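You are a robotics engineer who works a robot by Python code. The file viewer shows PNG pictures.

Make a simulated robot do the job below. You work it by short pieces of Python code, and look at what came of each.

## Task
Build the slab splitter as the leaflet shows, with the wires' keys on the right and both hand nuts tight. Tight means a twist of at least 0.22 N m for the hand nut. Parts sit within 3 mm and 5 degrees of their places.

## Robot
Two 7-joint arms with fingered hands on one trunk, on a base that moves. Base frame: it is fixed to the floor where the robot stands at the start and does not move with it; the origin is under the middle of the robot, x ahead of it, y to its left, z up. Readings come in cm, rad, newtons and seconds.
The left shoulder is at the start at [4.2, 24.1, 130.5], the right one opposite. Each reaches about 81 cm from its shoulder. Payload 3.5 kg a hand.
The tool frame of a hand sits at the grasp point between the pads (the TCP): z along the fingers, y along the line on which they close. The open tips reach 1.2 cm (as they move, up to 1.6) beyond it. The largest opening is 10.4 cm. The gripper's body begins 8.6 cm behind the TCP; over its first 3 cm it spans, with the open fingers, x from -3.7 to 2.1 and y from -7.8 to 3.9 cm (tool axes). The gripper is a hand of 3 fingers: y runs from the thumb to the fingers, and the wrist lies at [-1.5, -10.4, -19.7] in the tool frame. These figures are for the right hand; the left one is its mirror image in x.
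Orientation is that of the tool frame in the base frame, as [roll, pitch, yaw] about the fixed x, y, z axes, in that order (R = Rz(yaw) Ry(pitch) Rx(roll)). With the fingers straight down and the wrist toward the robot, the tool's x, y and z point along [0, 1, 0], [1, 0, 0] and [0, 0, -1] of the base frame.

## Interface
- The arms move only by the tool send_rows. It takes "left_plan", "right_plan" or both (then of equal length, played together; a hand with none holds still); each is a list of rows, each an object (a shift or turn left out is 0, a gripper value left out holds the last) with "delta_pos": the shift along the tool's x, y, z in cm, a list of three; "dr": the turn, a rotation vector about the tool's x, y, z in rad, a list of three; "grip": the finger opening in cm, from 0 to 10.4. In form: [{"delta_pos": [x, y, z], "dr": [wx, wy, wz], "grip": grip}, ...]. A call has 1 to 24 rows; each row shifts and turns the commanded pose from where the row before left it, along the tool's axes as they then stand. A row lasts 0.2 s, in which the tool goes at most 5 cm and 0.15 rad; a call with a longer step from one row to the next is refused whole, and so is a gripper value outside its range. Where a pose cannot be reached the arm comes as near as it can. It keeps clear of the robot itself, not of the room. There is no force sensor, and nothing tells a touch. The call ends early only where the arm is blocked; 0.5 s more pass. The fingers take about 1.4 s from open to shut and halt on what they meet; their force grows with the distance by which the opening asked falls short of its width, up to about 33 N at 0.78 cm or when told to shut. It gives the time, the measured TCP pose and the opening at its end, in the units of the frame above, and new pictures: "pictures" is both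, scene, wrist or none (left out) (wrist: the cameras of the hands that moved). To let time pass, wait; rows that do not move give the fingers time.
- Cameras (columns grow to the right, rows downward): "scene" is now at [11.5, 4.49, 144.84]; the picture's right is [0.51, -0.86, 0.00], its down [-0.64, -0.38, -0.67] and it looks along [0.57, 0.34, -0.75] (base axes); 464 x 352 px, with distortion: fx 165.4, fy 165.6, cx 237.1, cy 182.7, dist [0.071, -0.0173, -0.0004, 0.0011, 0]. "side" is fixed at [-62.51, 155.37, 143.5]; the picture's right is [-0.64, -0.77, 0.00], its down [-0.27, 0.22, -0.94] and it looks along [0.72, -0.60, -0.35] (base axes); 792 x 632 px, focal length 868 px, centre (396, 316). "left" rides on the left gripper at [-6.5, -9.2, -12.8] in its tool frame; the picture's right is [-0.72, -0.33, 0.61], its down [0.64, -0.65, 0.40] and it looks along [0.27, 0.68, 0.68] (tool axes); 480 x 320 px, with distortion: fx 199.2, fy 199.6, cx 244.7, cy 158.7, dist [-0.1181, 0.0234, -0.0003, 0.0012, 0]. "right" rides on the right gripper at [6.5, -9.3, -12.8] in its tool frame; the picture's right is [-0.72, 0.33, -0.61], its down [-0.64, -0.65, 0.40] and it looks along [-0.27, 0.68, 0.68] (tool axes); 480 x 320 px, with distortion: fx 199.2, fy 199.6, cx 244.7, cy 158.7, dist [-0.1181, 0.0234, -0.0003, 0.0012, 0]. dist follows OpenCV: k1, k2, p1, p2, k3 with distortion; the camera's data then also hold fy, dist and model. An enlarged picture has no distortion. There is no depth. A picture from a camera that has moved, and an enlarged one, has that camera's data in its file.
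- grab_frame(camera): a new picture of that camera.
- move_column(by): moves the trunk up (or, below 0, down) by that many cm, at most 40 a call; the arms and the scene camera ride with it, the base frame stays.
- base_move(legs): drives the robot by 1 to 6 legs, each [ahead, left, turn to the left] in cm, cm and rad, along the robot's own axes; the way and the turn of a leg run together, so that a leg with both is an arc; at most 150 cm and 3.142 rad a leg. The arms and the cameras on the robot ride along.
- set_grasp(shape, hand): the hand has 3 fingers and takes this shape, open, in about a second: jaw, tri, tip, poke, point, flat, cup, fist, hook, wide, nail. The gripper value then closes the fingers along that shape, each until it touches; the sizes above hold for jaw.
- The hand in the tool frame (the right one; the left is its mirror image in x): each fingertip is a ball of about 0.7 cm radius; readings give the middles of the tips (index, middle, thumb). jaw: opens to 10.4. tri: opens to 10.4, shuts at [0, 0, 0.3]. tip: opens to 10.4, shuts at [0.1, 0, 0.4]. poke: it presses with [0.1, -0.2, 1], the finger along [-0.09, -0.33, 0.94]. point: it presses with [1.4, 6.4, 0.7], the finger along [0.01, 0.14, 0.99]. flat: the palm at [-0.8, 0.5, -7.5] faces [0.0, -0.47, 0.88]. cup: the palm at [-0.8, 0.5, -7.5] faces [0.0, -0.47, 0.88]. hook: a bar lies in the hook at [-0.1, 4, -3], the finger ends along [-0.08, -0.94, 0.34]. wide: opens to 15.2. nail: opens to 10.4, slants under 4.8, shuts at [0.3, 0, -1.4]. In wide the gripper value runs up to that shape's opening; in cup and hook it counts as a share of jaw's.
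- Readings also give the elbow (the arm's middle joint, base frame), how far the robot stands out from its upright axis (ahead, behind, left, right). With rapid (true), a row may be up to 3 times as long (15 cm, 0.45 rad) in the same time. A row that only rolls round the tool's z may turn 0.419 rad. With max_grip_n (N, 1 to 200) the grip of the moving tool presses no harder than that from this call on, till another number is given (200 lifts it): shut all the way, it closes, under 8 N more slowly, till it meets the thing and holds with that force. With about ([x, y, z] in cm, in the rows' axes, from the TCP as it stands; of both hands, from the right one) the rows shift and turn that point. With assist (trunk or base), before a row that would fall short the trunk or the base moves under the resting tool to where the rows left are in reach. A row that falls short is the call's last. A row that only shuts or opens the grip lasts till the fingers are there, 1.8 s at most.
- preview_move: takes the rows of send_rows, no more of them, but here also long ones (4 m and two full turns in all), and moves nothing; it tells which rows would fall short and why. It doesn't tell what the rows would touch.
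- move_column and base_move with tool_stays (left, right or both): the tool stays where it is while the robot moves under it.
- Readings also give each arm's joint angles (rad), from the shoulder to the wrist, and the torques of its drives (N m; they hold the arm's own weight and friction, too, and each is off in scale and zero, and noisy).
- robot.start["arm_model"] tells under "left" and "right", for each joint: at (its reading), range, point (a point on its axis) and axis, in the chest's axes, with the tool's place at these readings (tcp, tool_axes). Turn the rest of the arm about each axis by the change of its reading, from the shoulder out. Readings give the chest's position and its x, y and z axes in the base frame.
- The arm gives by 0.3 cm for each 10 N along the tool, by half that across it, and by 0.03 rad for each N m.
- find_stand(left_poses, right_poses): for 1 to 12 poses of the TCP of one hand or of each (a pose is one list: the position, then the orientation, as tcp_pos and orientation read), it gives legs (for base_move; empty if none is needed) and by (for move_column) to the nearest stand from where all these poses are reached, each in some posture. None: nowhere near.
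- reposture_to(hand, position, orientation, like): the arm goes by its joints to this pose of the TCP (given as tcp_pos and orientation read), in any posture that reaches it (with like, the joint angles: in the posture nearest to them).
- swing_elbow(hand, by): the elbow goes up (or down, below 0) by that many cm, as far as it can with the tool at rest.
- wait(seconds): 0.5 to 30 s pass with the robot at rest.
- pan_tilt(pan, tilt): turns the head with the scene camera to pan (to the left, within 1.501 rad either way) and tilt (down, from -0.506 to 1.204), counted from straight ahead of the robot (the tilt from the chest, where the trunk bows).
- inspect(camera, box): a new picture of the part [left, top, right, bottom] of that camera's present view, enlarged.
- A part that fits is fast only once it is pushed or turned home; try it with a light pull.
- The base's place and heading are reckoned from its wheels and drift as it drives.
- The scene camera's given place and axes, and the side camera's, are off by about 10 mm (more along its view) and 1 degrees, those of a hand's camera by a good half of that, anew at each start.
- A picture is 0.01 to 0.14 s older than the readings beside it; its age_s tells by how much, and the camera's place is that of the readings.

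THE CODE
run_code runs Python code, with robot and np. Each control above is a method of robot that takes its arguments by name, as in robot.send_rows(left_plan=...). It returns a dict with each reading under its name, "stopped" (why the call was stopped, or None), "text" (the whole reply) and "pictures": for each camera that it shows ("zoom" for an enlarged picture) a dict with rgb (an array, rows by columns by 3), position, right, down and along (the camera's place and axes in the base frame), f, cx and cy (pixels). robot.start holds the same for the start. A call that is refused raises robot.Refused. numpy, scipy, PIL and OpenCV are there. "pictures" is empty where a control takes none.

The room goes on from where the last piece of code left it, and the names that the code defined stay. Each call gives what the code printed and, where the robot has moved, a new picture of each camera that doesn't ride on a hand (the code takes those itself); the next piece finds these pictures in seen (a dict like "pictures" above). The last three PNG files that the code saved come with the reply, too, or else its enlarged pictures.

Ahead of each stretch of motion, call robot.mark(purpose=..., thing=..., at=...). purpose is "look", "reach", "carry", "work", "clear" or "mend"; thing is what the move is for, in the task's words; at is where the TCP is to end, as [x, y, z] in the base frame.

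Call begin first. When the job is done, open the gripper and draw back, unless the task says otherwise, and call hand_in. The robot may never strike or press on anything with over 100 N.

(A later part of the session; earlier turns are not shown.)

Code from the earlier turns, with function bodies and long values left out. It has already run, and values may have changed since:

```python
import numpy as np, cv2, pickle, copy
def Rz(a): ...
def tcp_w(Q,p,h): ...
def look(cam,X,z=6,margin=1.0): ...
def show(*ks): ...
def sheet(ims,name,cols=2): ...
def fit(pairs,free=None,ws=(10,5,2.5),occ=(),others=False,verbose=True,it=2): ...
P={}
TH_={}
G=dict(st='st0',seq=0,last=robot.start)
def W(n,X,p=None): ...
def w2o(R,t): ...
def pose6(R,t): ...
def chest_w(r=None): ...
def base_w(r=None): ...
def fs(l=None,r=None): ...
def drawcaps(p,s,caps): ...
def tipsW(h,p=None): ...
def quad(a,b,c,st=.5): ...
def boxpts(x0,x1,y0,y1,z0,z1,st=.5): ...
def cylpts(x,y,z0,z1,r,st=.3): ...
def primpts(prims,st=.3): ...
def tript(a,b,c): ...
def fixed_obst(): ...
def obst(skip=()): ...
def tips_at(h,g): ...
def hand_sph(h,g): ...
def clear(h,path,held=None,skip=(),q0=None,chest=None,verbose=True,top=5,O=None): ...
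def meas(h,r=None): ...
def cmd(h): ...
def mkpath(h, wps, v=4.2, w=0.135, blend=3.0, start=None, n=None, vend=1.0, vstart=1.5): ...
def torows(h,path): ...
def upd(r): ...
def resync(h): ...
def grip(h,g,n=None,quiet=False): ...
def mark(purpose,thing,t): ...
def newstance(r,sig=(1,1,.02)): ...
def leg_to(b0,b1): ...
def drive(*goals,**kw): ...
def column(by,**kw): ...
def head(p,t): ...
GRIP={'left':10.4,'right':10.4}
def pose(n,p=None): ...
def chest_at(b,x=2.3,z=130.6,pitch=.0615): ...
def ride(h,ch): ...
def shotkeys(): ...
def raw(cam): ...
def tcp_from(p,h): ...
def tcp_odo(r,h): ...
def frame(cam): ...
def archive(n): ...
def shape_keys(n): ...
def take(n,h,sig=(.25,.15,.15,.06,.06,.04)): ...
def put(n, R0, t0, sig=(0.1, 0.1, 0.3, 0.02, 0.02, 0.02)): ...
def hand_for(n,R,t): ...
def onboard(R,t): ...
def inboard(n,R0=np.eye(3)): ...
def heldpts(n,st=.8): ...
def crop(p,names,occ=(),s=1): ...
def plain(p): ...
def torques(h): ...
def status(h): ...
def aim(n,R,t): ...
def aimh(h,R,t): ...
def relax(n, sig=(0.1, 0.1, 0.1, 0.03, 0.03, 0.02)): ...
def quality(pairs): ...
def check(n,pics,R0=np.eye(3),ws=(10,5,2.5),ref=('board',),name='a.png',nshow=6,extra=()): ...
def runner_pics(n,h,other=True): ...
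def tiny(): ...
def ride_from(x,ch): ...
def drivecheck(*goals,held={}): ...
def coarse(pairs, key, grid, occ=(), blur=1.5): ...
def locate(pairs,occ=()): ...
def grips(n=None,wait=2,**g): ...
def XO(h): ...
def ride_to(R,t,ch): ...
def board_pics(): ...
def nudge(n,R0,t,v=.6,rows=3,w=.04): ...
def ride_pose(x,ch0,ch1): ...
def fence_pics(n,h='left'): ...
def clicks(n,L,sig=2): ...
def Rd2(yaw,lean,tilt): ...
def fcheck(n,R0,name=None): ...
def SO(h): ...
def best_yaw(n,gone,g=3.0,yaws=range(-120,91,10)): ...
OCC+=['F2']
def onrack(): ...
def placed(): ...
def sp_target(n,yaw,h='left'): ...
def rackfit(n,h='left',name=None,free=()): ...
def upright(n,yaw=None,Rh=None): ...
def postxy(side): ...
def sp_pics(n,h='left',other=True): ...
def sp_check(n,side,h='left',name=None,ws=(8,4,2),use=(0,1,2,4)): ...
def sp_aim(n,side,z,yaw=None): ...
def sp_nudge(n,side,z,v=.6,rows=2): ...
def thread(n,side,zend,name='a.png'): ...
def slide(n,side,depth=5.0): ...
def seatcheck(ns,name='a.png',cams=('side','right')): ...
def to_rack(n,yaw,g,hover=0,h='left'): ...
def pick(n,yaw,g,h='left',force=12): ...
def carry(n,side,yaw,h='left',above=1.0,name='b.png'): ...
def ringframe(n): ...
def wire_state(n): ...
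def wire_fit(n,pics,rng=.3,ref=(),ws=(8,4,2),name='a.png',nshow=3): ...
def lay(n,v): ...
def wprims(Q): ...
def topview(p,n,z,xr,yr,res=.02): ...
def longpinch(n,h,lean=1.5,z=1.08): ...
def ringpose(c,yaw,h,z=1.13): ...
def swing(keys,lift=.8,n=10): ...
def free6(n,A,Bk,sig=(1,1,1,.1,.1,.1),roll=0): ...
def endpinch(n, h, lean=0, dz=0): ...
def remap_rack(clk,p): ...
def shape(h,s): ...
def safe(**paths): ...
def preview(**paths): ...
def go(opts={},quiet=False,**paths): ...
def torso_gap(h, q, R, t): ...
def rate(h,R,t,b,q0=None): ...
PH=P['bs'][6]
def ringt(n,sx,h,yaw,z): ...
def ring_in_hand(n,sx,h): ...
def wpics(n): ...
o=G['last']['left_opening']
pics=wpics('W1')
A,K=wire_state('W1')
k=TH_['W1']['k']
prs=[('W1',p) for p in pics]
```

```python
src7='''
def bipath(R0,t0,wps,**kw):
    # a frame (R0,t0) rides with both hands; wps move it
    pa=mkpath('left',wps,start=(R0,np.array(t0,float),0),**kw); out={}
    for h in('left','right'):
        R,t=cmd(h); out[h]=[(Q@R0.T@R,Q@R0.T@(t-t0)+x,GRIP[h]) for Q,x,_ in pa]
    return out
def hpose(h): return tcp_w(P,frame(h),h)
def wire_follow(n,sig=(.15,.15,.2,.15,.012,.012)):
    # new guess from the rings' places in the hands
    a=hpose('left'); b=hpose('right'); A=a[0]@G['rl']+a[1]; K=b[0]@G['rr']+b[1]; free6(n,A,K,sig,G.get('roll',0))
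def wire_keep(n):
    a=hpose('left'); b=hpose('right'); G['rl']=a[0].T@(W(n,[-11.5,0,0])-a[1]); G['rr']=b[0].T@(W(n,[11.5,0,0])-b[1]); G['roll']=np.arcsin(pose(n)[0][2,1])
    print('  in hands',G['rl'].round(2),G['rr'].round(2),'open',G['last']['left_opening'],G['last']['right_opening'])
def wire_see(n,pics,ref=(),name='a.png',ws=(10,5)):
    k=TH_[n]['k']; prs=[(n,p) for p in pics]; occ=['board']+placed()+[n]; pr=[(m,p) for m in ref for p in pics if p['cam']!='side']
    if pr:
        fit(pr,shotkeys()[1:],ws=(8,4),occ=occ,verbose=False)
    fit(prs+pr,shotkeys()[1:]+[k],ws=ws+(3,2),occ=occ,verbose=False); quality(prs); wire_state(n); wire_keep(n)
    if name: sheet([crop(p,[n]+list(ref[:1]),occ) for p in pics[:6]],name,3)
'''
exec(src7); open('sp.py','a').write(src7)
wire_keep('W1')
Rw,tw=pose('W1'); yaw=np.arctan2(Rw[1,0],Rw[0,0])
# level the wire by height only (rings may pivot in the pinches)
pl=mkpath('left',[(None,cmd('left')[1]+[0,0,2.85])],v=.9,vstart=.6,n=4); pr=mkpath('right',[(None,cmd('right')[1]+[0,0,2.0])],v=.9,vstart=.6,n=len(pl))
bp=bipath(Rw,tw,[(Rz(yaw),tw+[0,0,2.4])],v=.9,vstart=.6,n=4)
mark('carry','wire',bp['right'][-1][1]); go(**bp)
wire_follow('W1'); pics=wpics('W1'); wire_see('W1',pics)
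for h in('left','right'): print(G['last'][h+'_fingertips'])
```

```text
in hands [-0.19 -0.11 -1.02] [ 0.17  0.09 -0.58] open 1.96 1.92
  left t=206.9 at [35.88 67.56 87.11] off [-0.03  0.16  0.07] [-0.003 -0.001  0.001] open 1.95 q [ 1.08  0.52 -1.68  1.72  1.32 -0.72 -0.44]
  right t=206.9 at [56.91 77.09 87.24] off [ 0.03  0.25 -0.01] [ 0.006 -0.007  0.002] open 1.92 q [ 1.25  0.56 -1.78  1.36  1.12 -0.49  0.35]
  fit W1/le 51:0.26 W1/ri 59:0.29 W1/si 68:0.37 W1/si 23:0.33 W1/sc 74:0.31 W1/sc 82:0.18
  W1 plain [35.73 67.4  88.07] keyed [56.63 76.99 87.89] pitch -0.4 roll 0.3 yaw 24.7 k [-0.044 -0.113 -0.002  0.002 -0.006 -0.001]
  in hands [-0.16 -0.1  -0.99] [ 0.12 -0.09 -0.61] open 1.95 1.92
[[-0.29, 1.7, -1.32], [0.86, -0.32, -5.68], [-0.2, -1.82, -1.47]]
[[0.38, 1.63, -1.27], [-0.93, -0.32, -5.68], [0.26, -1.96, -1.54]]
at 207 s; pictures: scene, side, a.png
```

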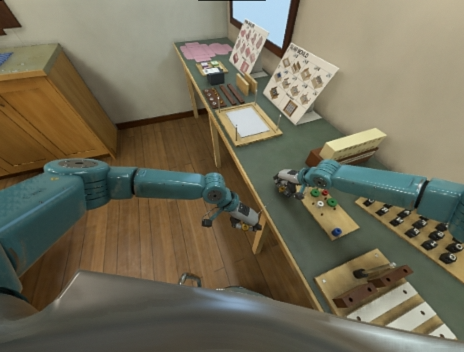

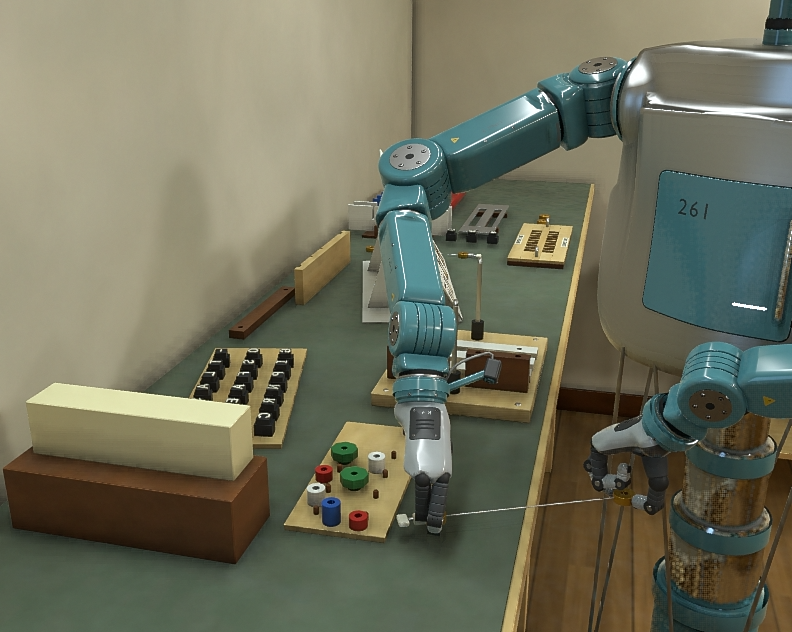

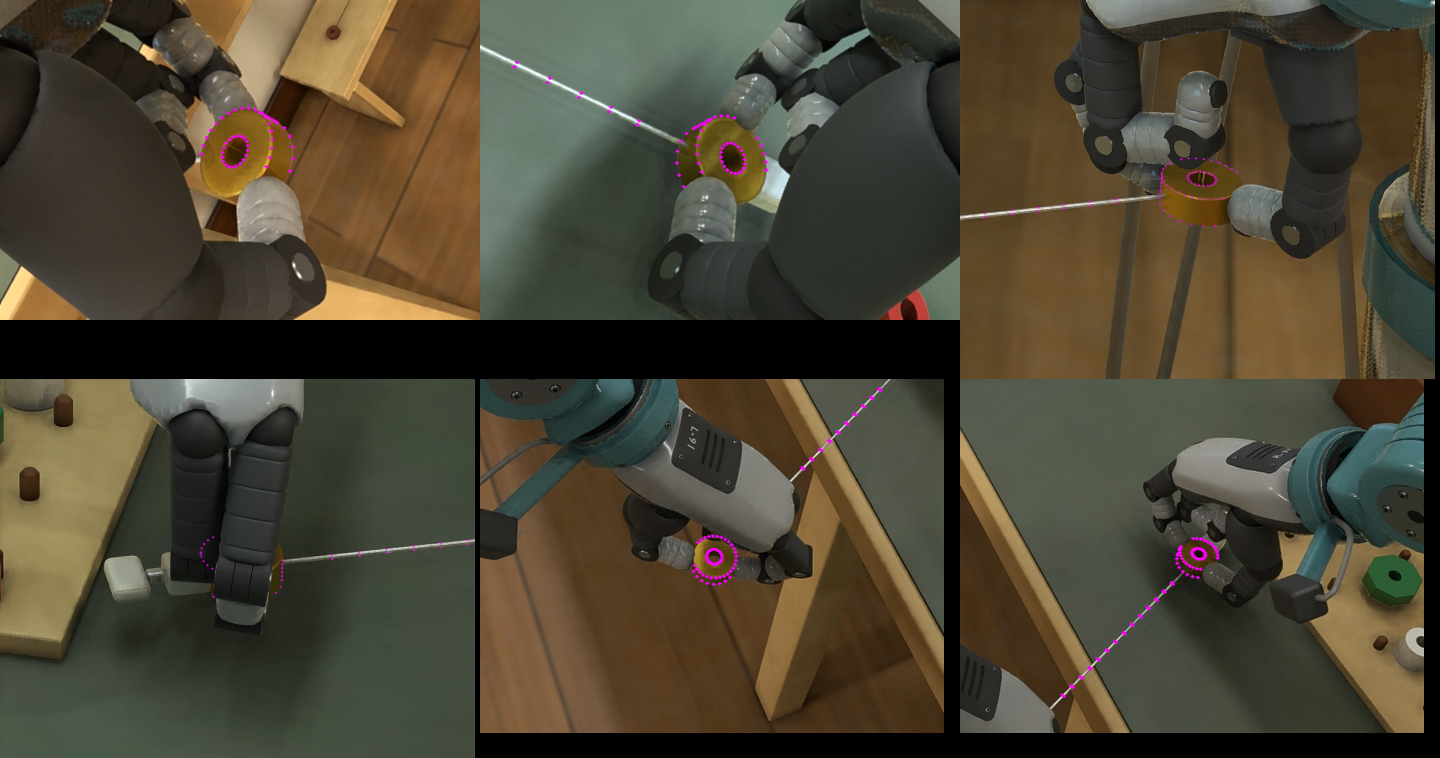

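```python
Rw,tw=pose('W1'); zt=W('board',[0,0,PH])[2]; print(zt)
bp=bipath(Rw,tw,[(Rz(np.arctan2(Rw[1,0],Rw[0,0])-.12),np.r_[tw[0]+1.5,tw[1]+.5,zt+3.5])],v=2.2,vstart=1,vend=.8)
clear('left',bp['left'],skip=['W1']); clear('right',bp['right'],skip=['W1'])
if safe(**bp):
    mark('carry','wire',bp['right'][-1][1]); go(**bp)
    wire_follow('W1'); pics=wpics('W1'); wire_see('W1',pics)
    for h in('left','right'): print(G['last'][h+'_fingertips'])
    drivecheck((16,33,0))
```

```text
102.9134459968757
left rows 10 ik err 0.00 limit (0.6, 4) q [ 1.25  0.54 -1.3   1.91  1.57 -1.17 -0.44] elbow [  3.  82. 121.] | []
right rows 10 ik err 0.00 limit (0.79, 4) q [ 1.33  0.74 -1.32  1.73  1.13 -1.05  0.43] elbow [ 70.  39. 124.] | [('table', 1.3, 'middle', 0), ('rack', 3.1, 'middle', 0), ('Rd2', 5.5, 'middle', 0), ('rackpegs', 5.7, 'middle', 0), ('rack', 8.1, 'palm', 0)]
  left t=209.4 at [ 36.95  69.11 105.37] off [ 0.03 -0.05 -0.02] [ 0.001 -0.003  0.001] open 1.95 q [ 1.41  0.56 -1.5   1.91  1.67 -1.01 -0.46]
  right t=209.4 at [ 58.88  76.   105.77] off [ 0.02 -0.02 -0.  ] [0.005 0.001 0.005] open 1.91 q [ 1.58  0.75 -1.68  1.72  1.24 -0.85  0.52]
  fit W1/le 51:0.24 W1/ri 60:0.44 W1/si 66:0.35 W1/si 30:0.78 W1/sc 75:0.45 W1/sc 83:0.23
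  W1 plain [ 36.69  69.07 106.28] keyed [ 58.63  75.95 106.32] pitch 0.1 roll 0.8 yaw 17.4 k [-0.128  0.019 -0.074  0.009 -0.001  0.002]
  in hands [-0.18 -0.09 -0.96] [ 0.07 -0.07 -0.58] open 1.95 1.91
[[-0.29, 1.7, -1.32], [0.86, -0.32, -5.68], [-0.2, -1.82, -1.47]]
[[0.38, 1.63, -1.27], [-0.93, -0.32, -5.68], [0.26, -1.96, -1.54]]
max a 19.6 [(('left', 'W1'), -0.8), (('right', 'W1'), -0.8), (('left', 'board'), 6.6), (('right', 'board'), 6.9), (('right', 'leaflet'), 10.3)]
at 209 s; pictures: scene, side, a.png
```

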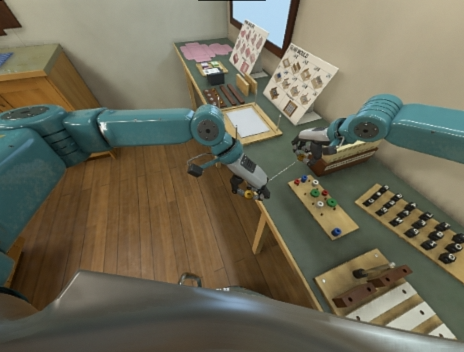

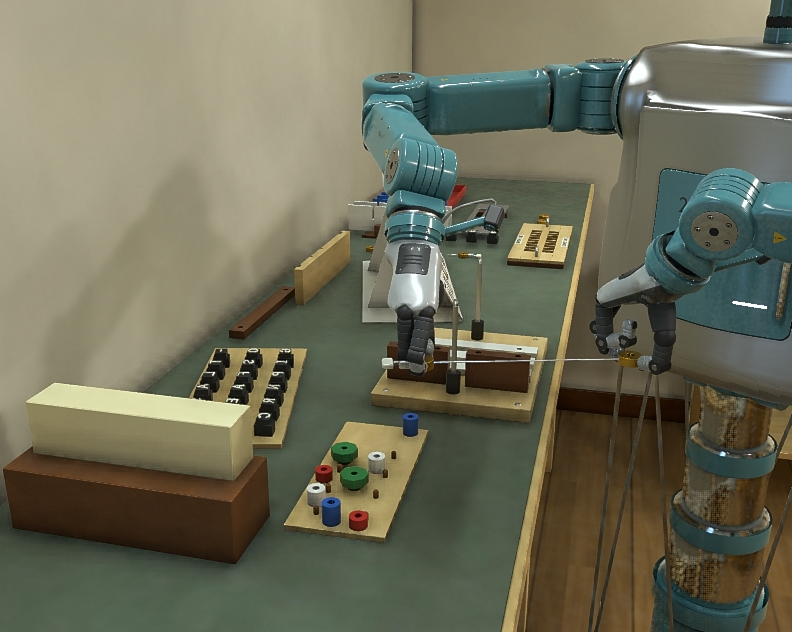

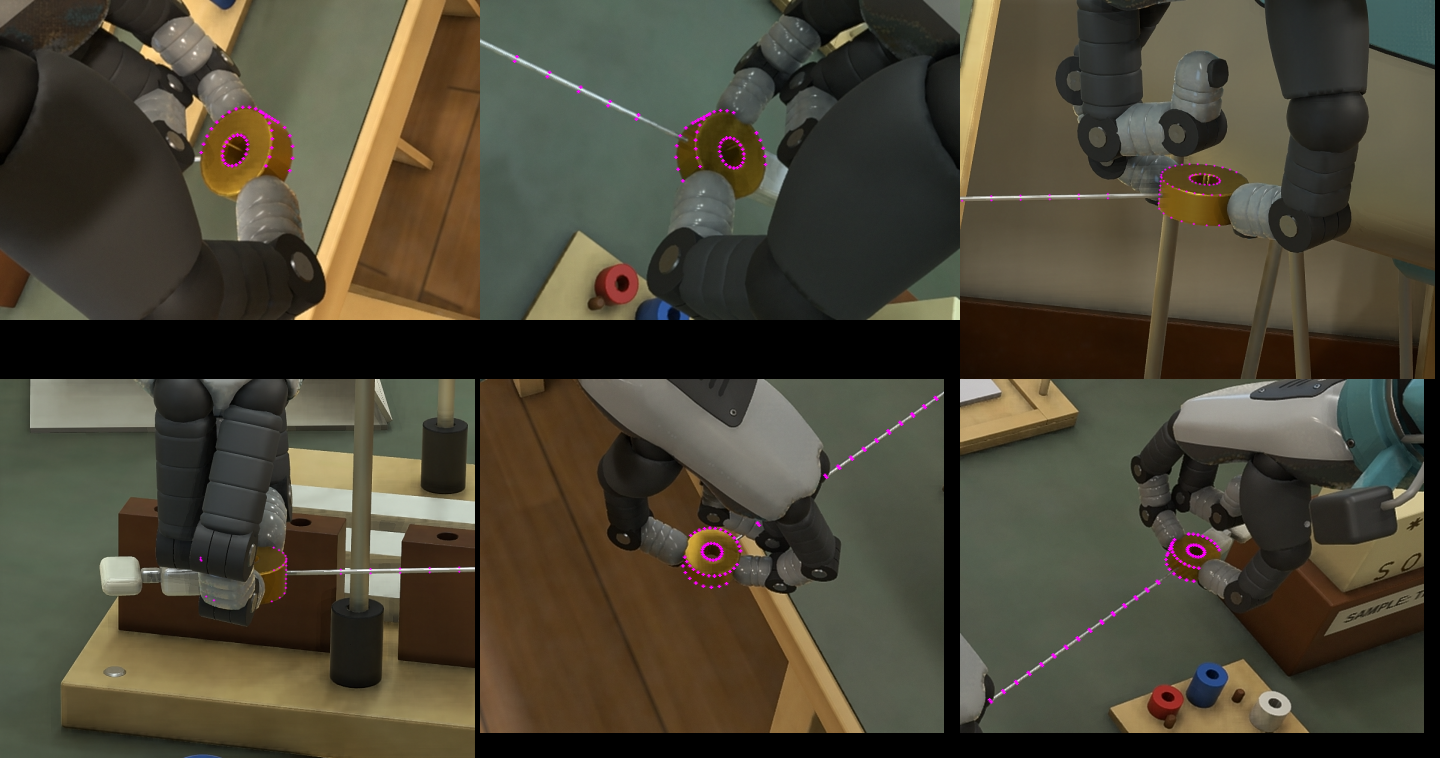

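```python
mark('carry','wire',W('board',[0,-11.5,PH+3])); r=drive((16,33,0))
REF=('board','R1','R3','R2','F1','F2')
pics=[look('scene',W('board',[0,6,3]),5),look('scene',W('board',[0,-6,3]),5),look('left',W('board',[0,0,2]),1.5),look('right',W('board',[0,0,2]),1.5)]
locate([(m,p) for m in REF for p in pics],OCC)
wire_follow('W1'); wp=wpics('W1'); wire_see('W1',wp,name='b.png')
sheet([crop(p,['board','F1','F2'],OCC) for p in pics],'a.png',2)
```

```text
base [16.208 33.323  0.012] None []
  fit board/sc 107:0.25 board/sc 143:0.19 board/le 170:0.66 board/ri 173:0.34 R1/sc 123:0.17 R1/sc 144:0.19 R1/le 87:0.49 R1/ri 124:0.37 R3/sc 89:0.20 R3/sc 89:0.16 R3/le 145:0.35 R3/ri 123:0.41 R2/sc 85:0.14 R2/sc 85:0.12 R2/le 151:0.33 R2/ri 120:0.35 F1/sc 9:0.51 F1/sc 7:0.43 F1/le 118:0.25 F1/ri 151:0.25 F2/sc 150:0.24 F2/sc 151:0.23 F2/le 150:0.32 F2/ri 82:0.19
  moved by [-0.2   -0.2    0.006] base [15.95  33.11   0.019]
  fit W1/le 51:0.17 W1/ri 59:0.37 W1/si 51:0.18 W1/si 85:0.27 W1/sc 72:0.17 W1/sc 82:0.25
  W1 plain [ 52.38  35.05 106.22] keyed [ 69.57  19.77 106.33] pitch 0.3 roll 1.5 yaw -41.6 k [ 0.048 -0.035 -0.031  0.012 -0.     0.001]
  in hands [-0.16 -0.08 -0.96] [-0.   -0.04 -0.56] open 1.95 1.97
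at 212 s; pictures: scene, side, b.png, a.png
```

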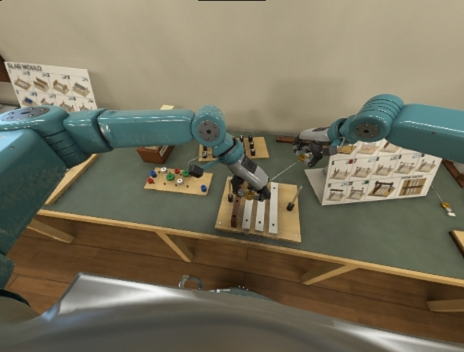

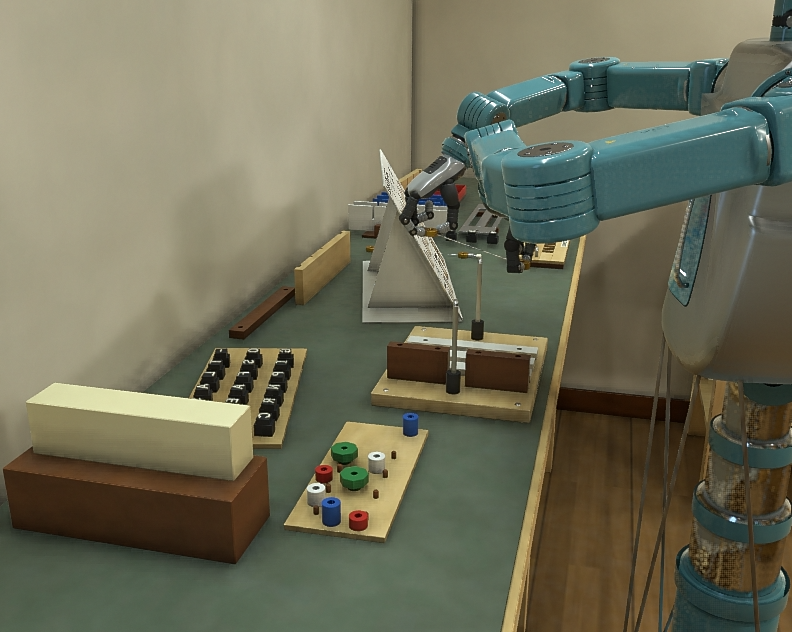

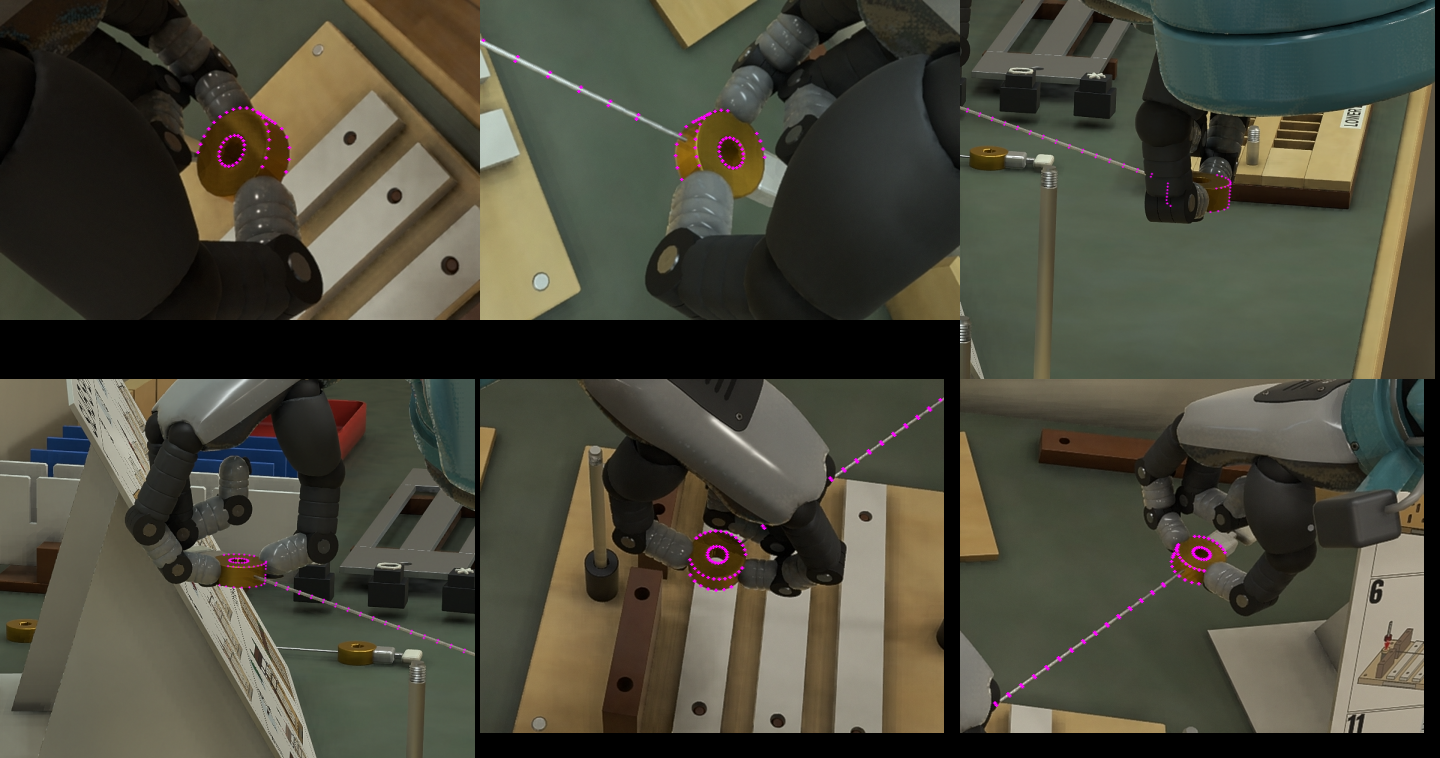

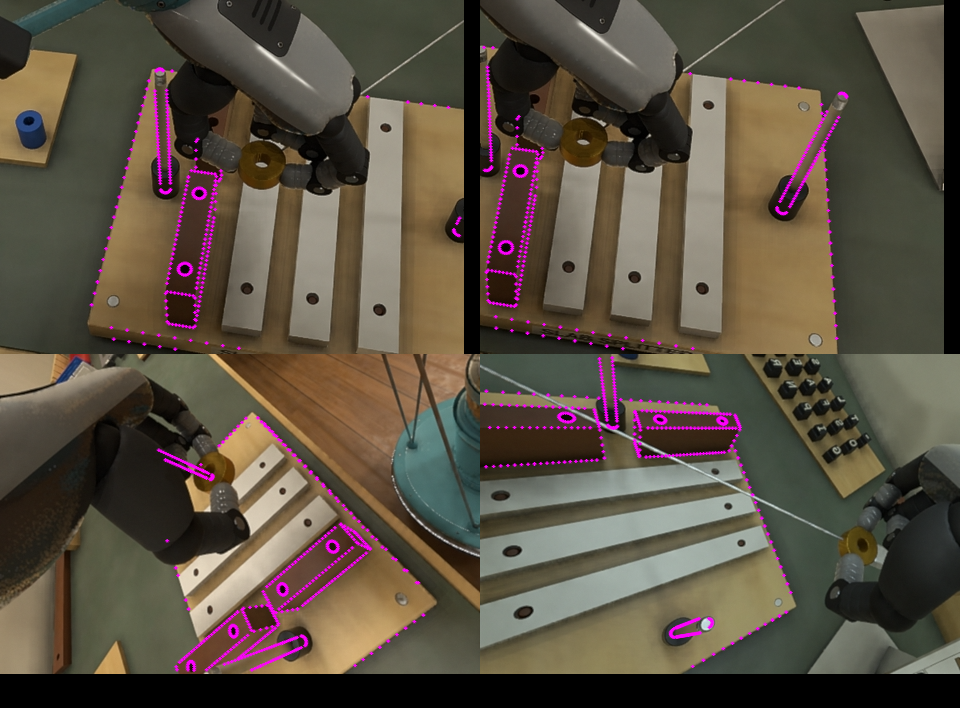

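```python
RW=Rz(-np.pi/2)
def wire_aim(n,z,via=(),spread=0,**kw):
    Rw,tw=pose(n); Rt,tt=onboard(RW,[0,0,z])
    # commanded poses differ from the seen ones by a small offset per hand
    out={}; pa=mkpath('left',[(Rt,tt+np.array(v)) for v in via]+[(Rt,tt)],start=(Rw,tw,0),**kw); N=len(pa)
    for h in('left','right'):
        R,t=hpose(h); Rc,tc=cmd(h)
        out[h]=[(Q@Rw.T@Rc,Q@Rw.T@(t-tw)+x+(tc-t)+(Q[:,0]*spread*min(1,2*(i+1)/N) if h=='right' else 0),GRIP[h]) for i,(Q,x,_) in enumerate(pa)]
    return out
bp=wire_aim('W1',PH+.9,via=[[0,0,1.6]],spread=.12,v=2,w=.085,blend=2,vstart=1,vend=.7)
clear('left',bp['left'],skip=['W1']); clear('right',bp['right'],skip=['W1'])
def wire_off(n):
    Rb,tb=pose('board'); o=[Rb.T@(W(n,[11.5*s,0,0])-tb)-[0,-11.5*s,PH] for s in(-1,1)]; print('  off posts: left',o[0].round(2),'right',o[1].round(2),'roll %.1f'%np.degrees(G['roll'])); return o
def wtpics(n):
    a,k=W(n,[-11.5,0,0]),W(n,[11.5,0,0]); return [look('left',a,3),look('right',k,3),look('side',a),look('side',k),look('scene',a,6),look('scene',k,6),look('left',np.r_[a[:2],93],1.6),look('right',np.r_[k[:2],93],1.6)]
if safe(**bp):
    mark('carry','wire',bp['right'][-1][1]); go(**bp); G['roll']=0
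    wire_follow('W1'); pics=wtpics('W1'); wire_see('W1',pics,REF); wire_off('W1')
```

```text
left rows 12 ik err 0.00 limit (0.29, 6) q [ 1.4   0.29 -1.44  1.06  1.97 -1.7  -1.76] elbow [ 49.  63. 124.] | [('board', -0.2, 'thumb', 11), ('board', 5.8, 'palm', 11), ('F1', 8.2, 'middle', 11), ('F2', 8.2, 'middle', 11)]
right rows 12 ik err 0.00 limit (0.38, 4) q [ 1.41  0.68 -1.59  2.13  0.74 -1.6   1.72] elbow [ 45.  -7. 125.] | [('board', -0.2, 'thumb', 11), ('board', 6.1, 'palm', 11)]
  left t=215.3 at [ 60.7   42.44 102.92] off [-0.21  0.14  0.06] [ 0.001  0.002 -0.001] open 1.95 q [ 1.41  0.3  -1.46  1.08  1.99 -1.69 -1.75]
  right t=215.3 at [ 60.86  19.29 103.29] off [-0.01 -0.06  0.11] [-0.005 -0.     0.002] open 1.97 q [ 1.49  0.68 -1.69  2.13  0.77 -1.55  1.77]
  fit W1/le 50:0.32 W1/ri 59:0.44 W1/si 72:0.39 W1/si 70:0.39 W1/sc 49:0.22 W1/sc 39:0.12 W1/le 49:0.26 W1/ri 70:0.32
  W1 plain [ 60.8   42.42 103.88] keyed [ 60.83  19.42 103.86] pitch -0.1 roll 0.4 yaw -89.9 k [ 0.047 -0.015 -0.002  0.006  0.    -0.004]
  in hands [-0.08 -0.01 -0.88] [ 0.04 -0.06 -0.54] open 1.95 1.97
  off posts: left [-0.09 -0.07  0.97] right [-0.07 -0.07  0.94] roll 0.4
at 215 s; pictures: scene, side, a.png
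```

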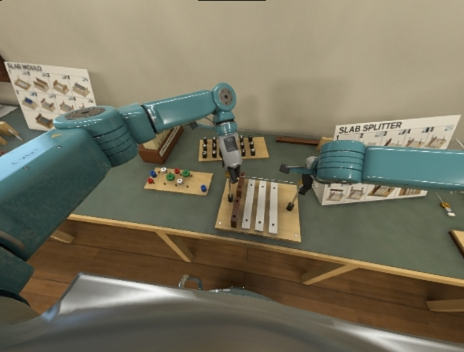

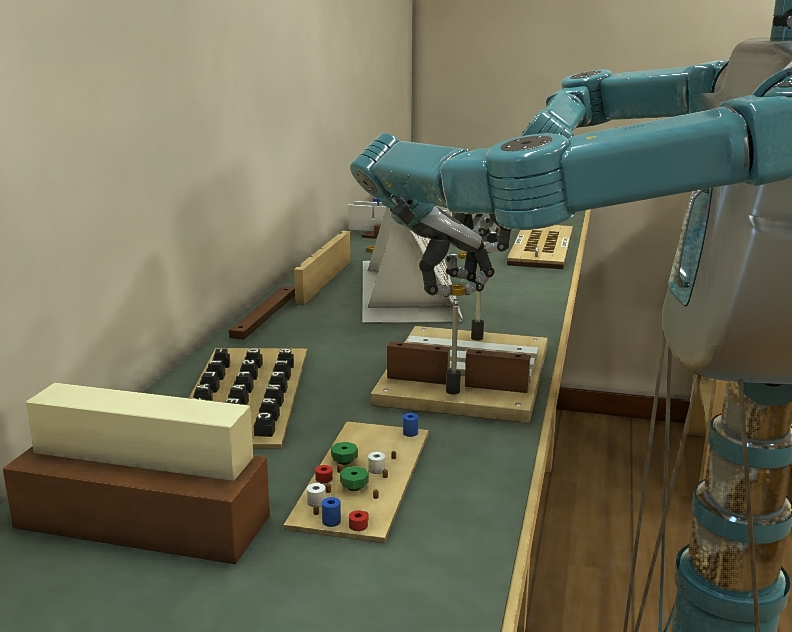

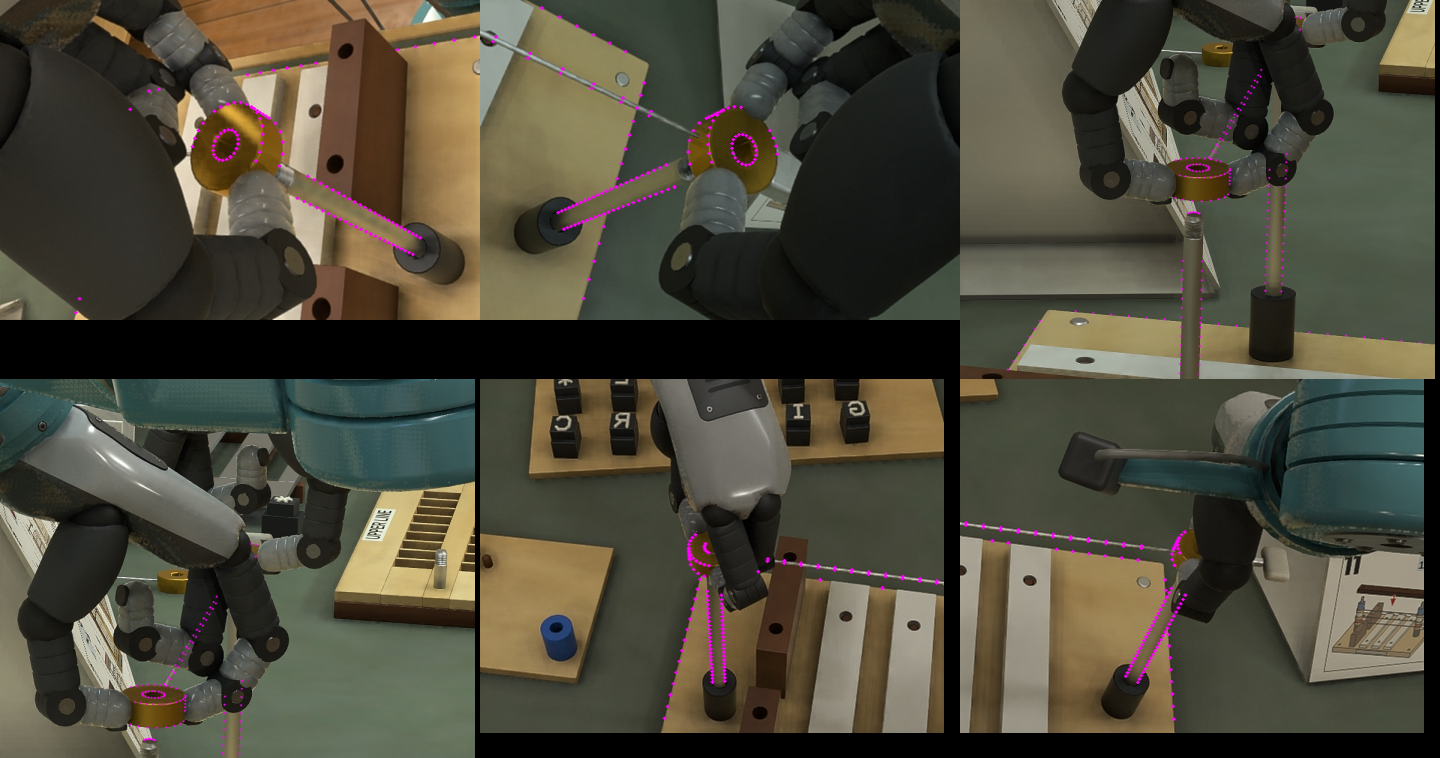

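```python
def wire_step(n,z,v=.6,rows=2,name='a.png'):
    ok=go(quiet=True,**wire_aim(n,z,v=v,w=.03,n=rows,vstart=1,vend=1)); wire_follow(n,(.1,.1,.15,.06,.008,.008)); wire_see(n,wtpics(n),REF,name=name,ws=(6,)); return wire_off(n)
o=wire_step('W1',PH+.22)
```

```text
Traceback (most recent call last):
  File "code114", line 3, in <module>
    o=wire_step('W1',PH+.22)
  File "code114", line 2, in wire_step
    ok=go(quiet=True,**wire_aim(n,z,v=v,w=.03,n=rows,vstart=1,vend=1)); wire_follow(n,(.1,.1,.15,.06,.008,.008)); wire_see(n,wtpics(n),REF,name=name,ws=(6,)); return wire_off(n)
                       ~~~~~~~~^^^^^^^^^^^^^^^^^^^^^^^^^^^^^^^^^^^^^^
TypeError: wire_aim() got multiple values for argument 'n'
at 215 s; pictures: none, as the robot has not moved
```

```python
src8='''
RW=Rz(-np.pi/2); REF=('board','R1','R3','R2','F1','F2')
def wire_aim(nm,z,via=(),spread=0,**kw):
    Rw,tw=pose(nm); Rt,tt=onboard(RW,[0,0,z])
    out={}; pa=mkpath('left',[(Rt,tt+np.array(v)) for v in via]+[(Rt,tt)],start=(Rw,tw,0),**kw); N=len(pa)
    for h in('left','right'):
        R,t=hpose(h); Rc,tc=cmd(h)
        out[h]=[(Q@Rw.T@Rc,Q@Rw.T@(t-tw)+x+(tc-t)+(Q[:,0]*spread*min(1,2*(i+1)/N) if h=='right' else 0),GRIP[h]) for i,(Q,x,_) in enumerate(pa)]
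    return out
def wire_off(n):
    Rb,tb=pose('board'); o=[Rb.T@(W(n,[11.5*s,0,0])-tb)-[0,-11.5*s,PH] for s in(-1,1)]; print('  off posts: left',o[0].round(2),'right',o[1].round(2),'roll %.1f'%np.degrees(G['roll'])); return o
def wtpics(n):
    a,k=W(n,[-11.5,0,0]),W(n,[11.5,0,0]); return [look('left',a,3),look('right',k,3),look('side',a),look('side',k),look('scene',a,6),look('scene',k,6),look('left',np.r_[a[:2],93],1.6),look('right',np.r_[k[:2],93],1.6)]
def wire_step(n,z,v=.6,rows=2,name='a.png'):
    ok=go(quiet=True,**wire_aim(n,z,v=v,w=.03,n=rows,vstart=1,vend=1)); wire_follow(n,(.1,.1,.15,.06,.008,.008)); wire_see(n,wtpics(n),REF,name=name,ws=(6,)); return wire_off(n)
'''
exec(src8); open('sp.py','a').write(src8)
o=wire_step('W1',PH+.22)
```

```text
fit W1/le 47:0.68 W1/ri 57:0.37 W1/si 71:0.65 W1/si 77:0.56 W1/sc 52:0.34 W1/sc 39:0.14 W1/le 50:0.54 W1/ri 71:0.50
  W1 plain [ 60.81  42.48 103.07] keyed [ 60.97  19.48 103.2 ] pitch 0.3 roll -0.4 yaw -89.6 k [ 0.046  0.066  0.013 -0.014 -0.001 -0.002]
  in hands [-0.12  0.06 -0.87] [ 0.03 -0.04 -0.54] open 1.95 1.97
  off posts: left [-0.08 -0.02  0.16] right [ 0.06 -0.02  0.28] roll -0.4
at 216 s; pictures: scene, side, a.png
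```

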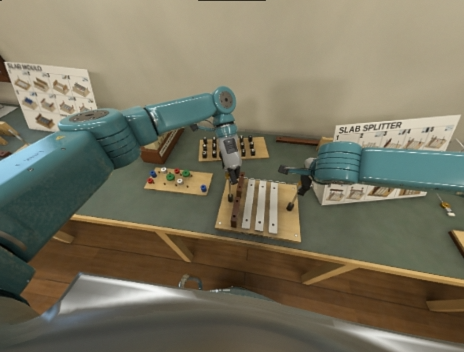

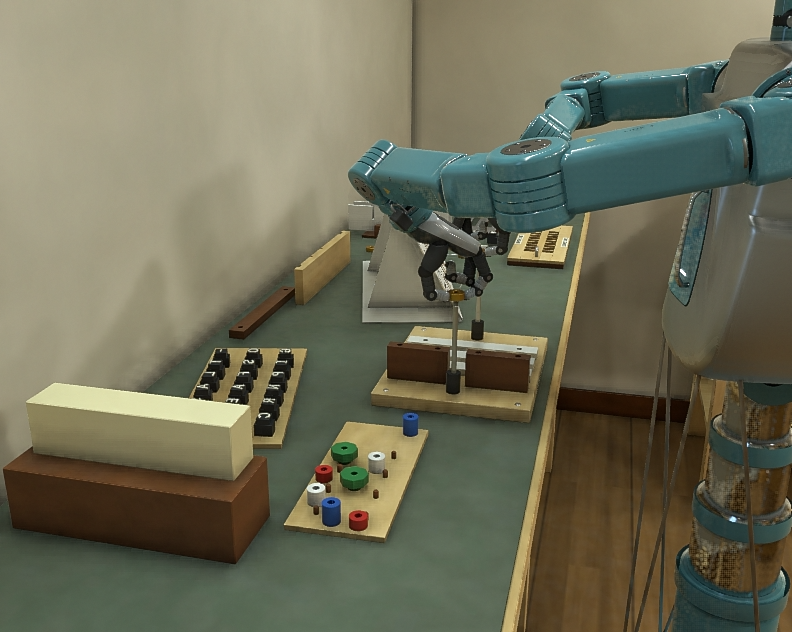

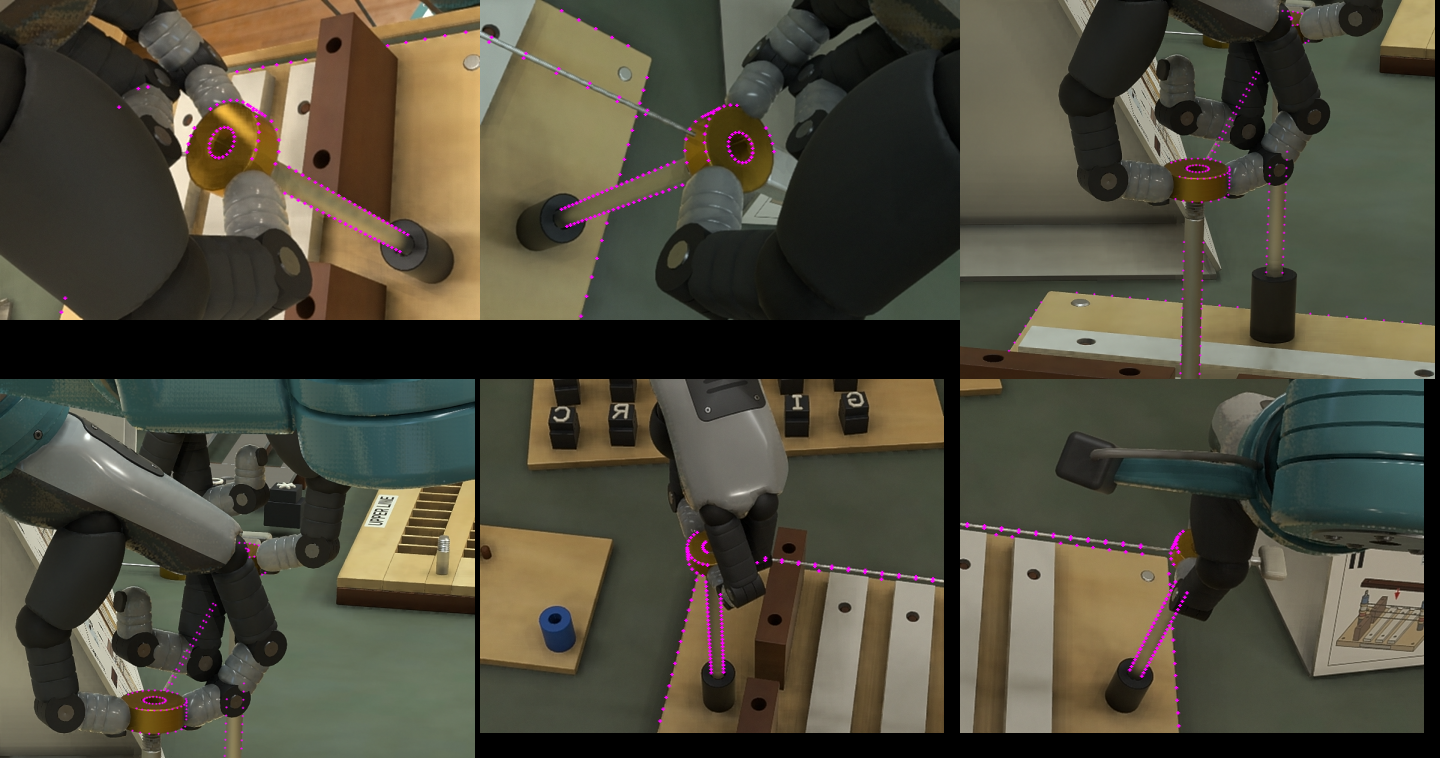

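```python
ok=go(quiet=True,**wire_aim('W1',PH-.4,via=[[0,0,.5]],v=.35,w=.03,blend=0,vstart=.5,vend=.6)); wire_follow('W1',(.1,.1,.3,.06,.02,.008)); wire_see('W1',wtpics('W1'),REF,ws=(8,5)); o=wire_off('W1')
for h in('left','right'): print(G['last'][h+'_fingertips'])
```

```text
fit W1/le 47:0.79 W1/ri 60:0.26 W1/si 65:0.71 W1/si 68:0.81 W1/sc 50:0.47 W1/sc 41:0.30 W1/le 47:0.54 W1/ri 72:0.43
  W1 plain [ 60.89  42.47 102.51] keyed [ 60.94  19.47 102.38] pitch -0.3 roll -0.1 yaw -89.9 k [ 0.102  0.032  0.07   0.006 -0.003 -0.002]
  in hands [-0.1   0.08 -0.86] [ 0.02 -0.02 -0.52] open 1.95 1.97
  off posts: left [-0.   -0.02 -0.4 ] right [ 0.04 -0.02 -0.54] roll -0.1
[[-0.29, 1.7, -1.32], [0.86, -0.32, -5.68], [-0.27, -1.78, -1.56]]
[[0.33, 1.63, -1.45], [-0.93, -0.32, -5.68], [0.18, -1.9, -1.51]]
at 217 s; pictures: scene, side, a.png
```

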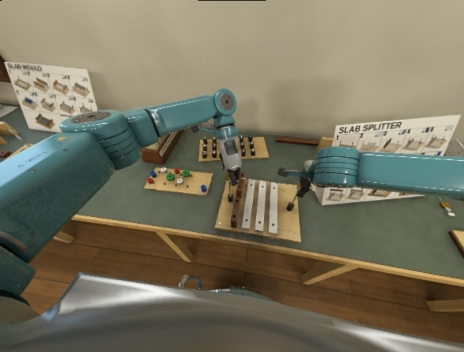

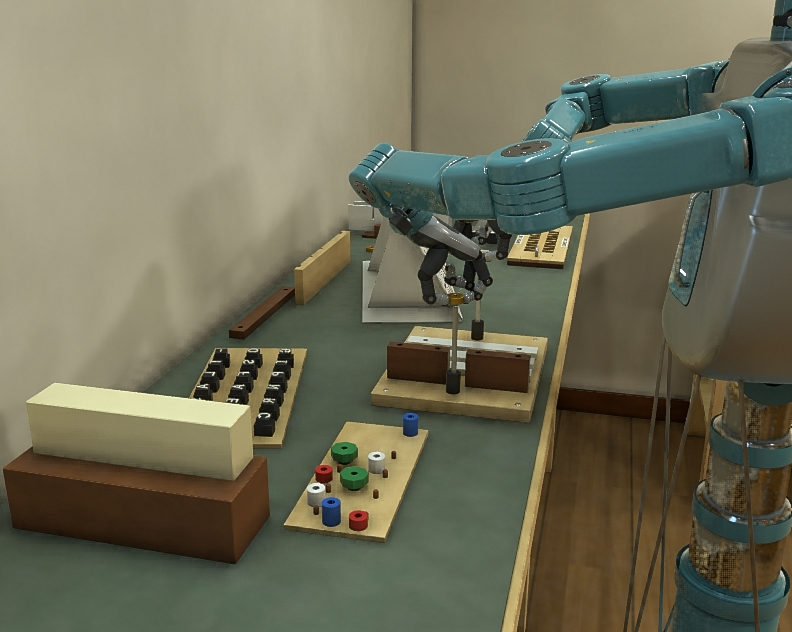

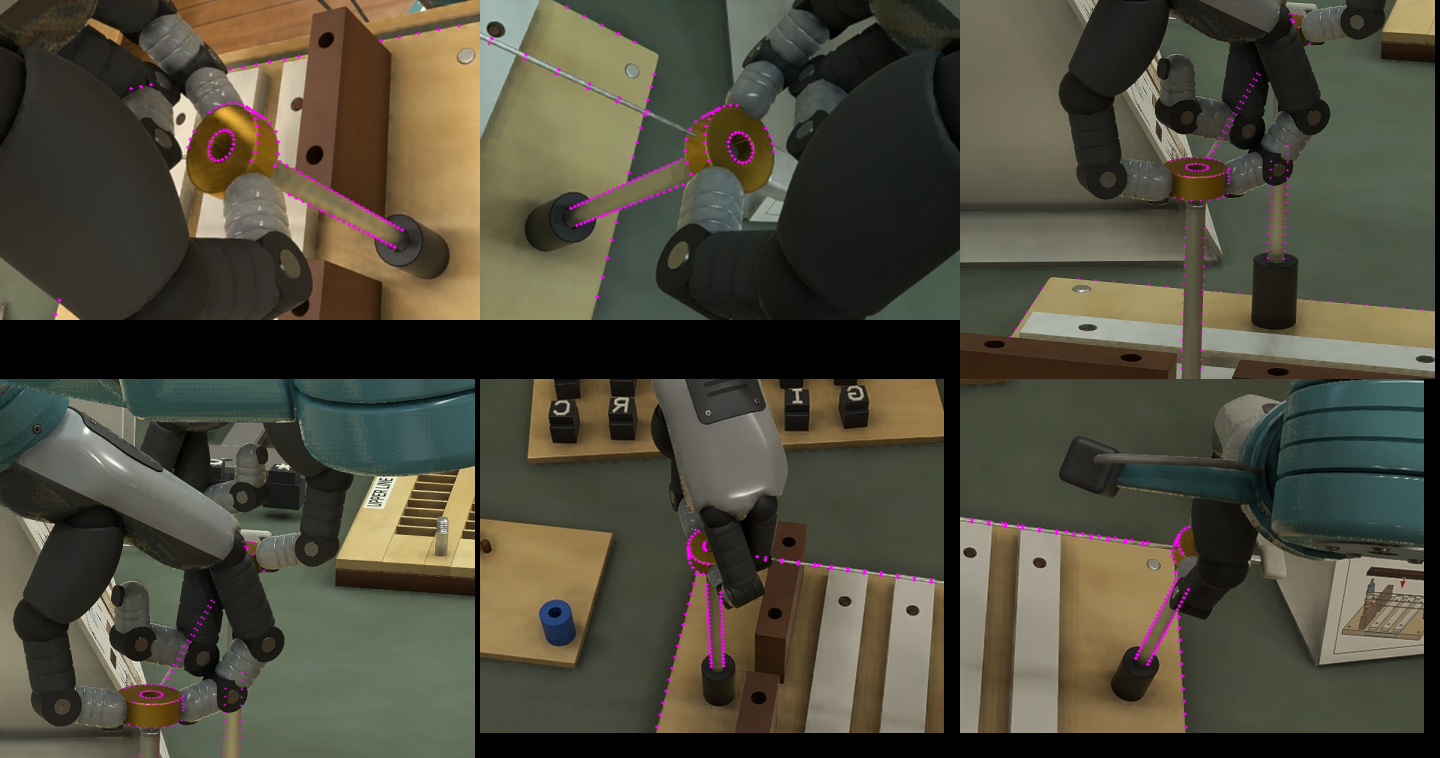

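```python
bp=wire_aim('W1',PH-1.75,v=.7,w=.03,vstart=.7,vend=.7); mark('work','wire',bp['right'][-1][1]); go(**bp)
mark('clear','wire',bp['right'][-1][1]); grips(None,wait=1,left=3.4,right=3.4)
pics=[look('side',W('board',[0,0,8]),3),look('scene',W('board',[0,0,6]),3.5),look('left',W('board',[0,8,6]),1.5),look('right',W('board',[0,-8,6]),1.5)]
sheet([plain(p) for p in pics],'a.png',2)
```

```text
left t=218.0 at [ 60.96  42.41 100.38] off [-0.14  0.    0.17] [ 0.001  0.005 -0.001] open 1.95 q [ 1.37  0.27 -1.47  1.02  1.96 -1.67 -1.82]
  right t=218.0 at [ 60.75  19.59 100.71] off [-0.09  0.12  0.14] [ 0.001  0.003 -0.001] open 1.89 q [ 1.44  0.66 -1.71  2.1   0.7  -1.53  1.8 ]
  grip left 3.47 [[-0.19, 2.48, -1.42], [0.85, -0.44, -4.79], [-0.12, -2.5, -1.53]] None
  grip right 3.43 [[0.2, 2.4, -1.42], [-0.85, -0.41, -4.9], [0.13, -2.59, -1.48]] None
at 220 s; pictures: scene, side, a.png
```

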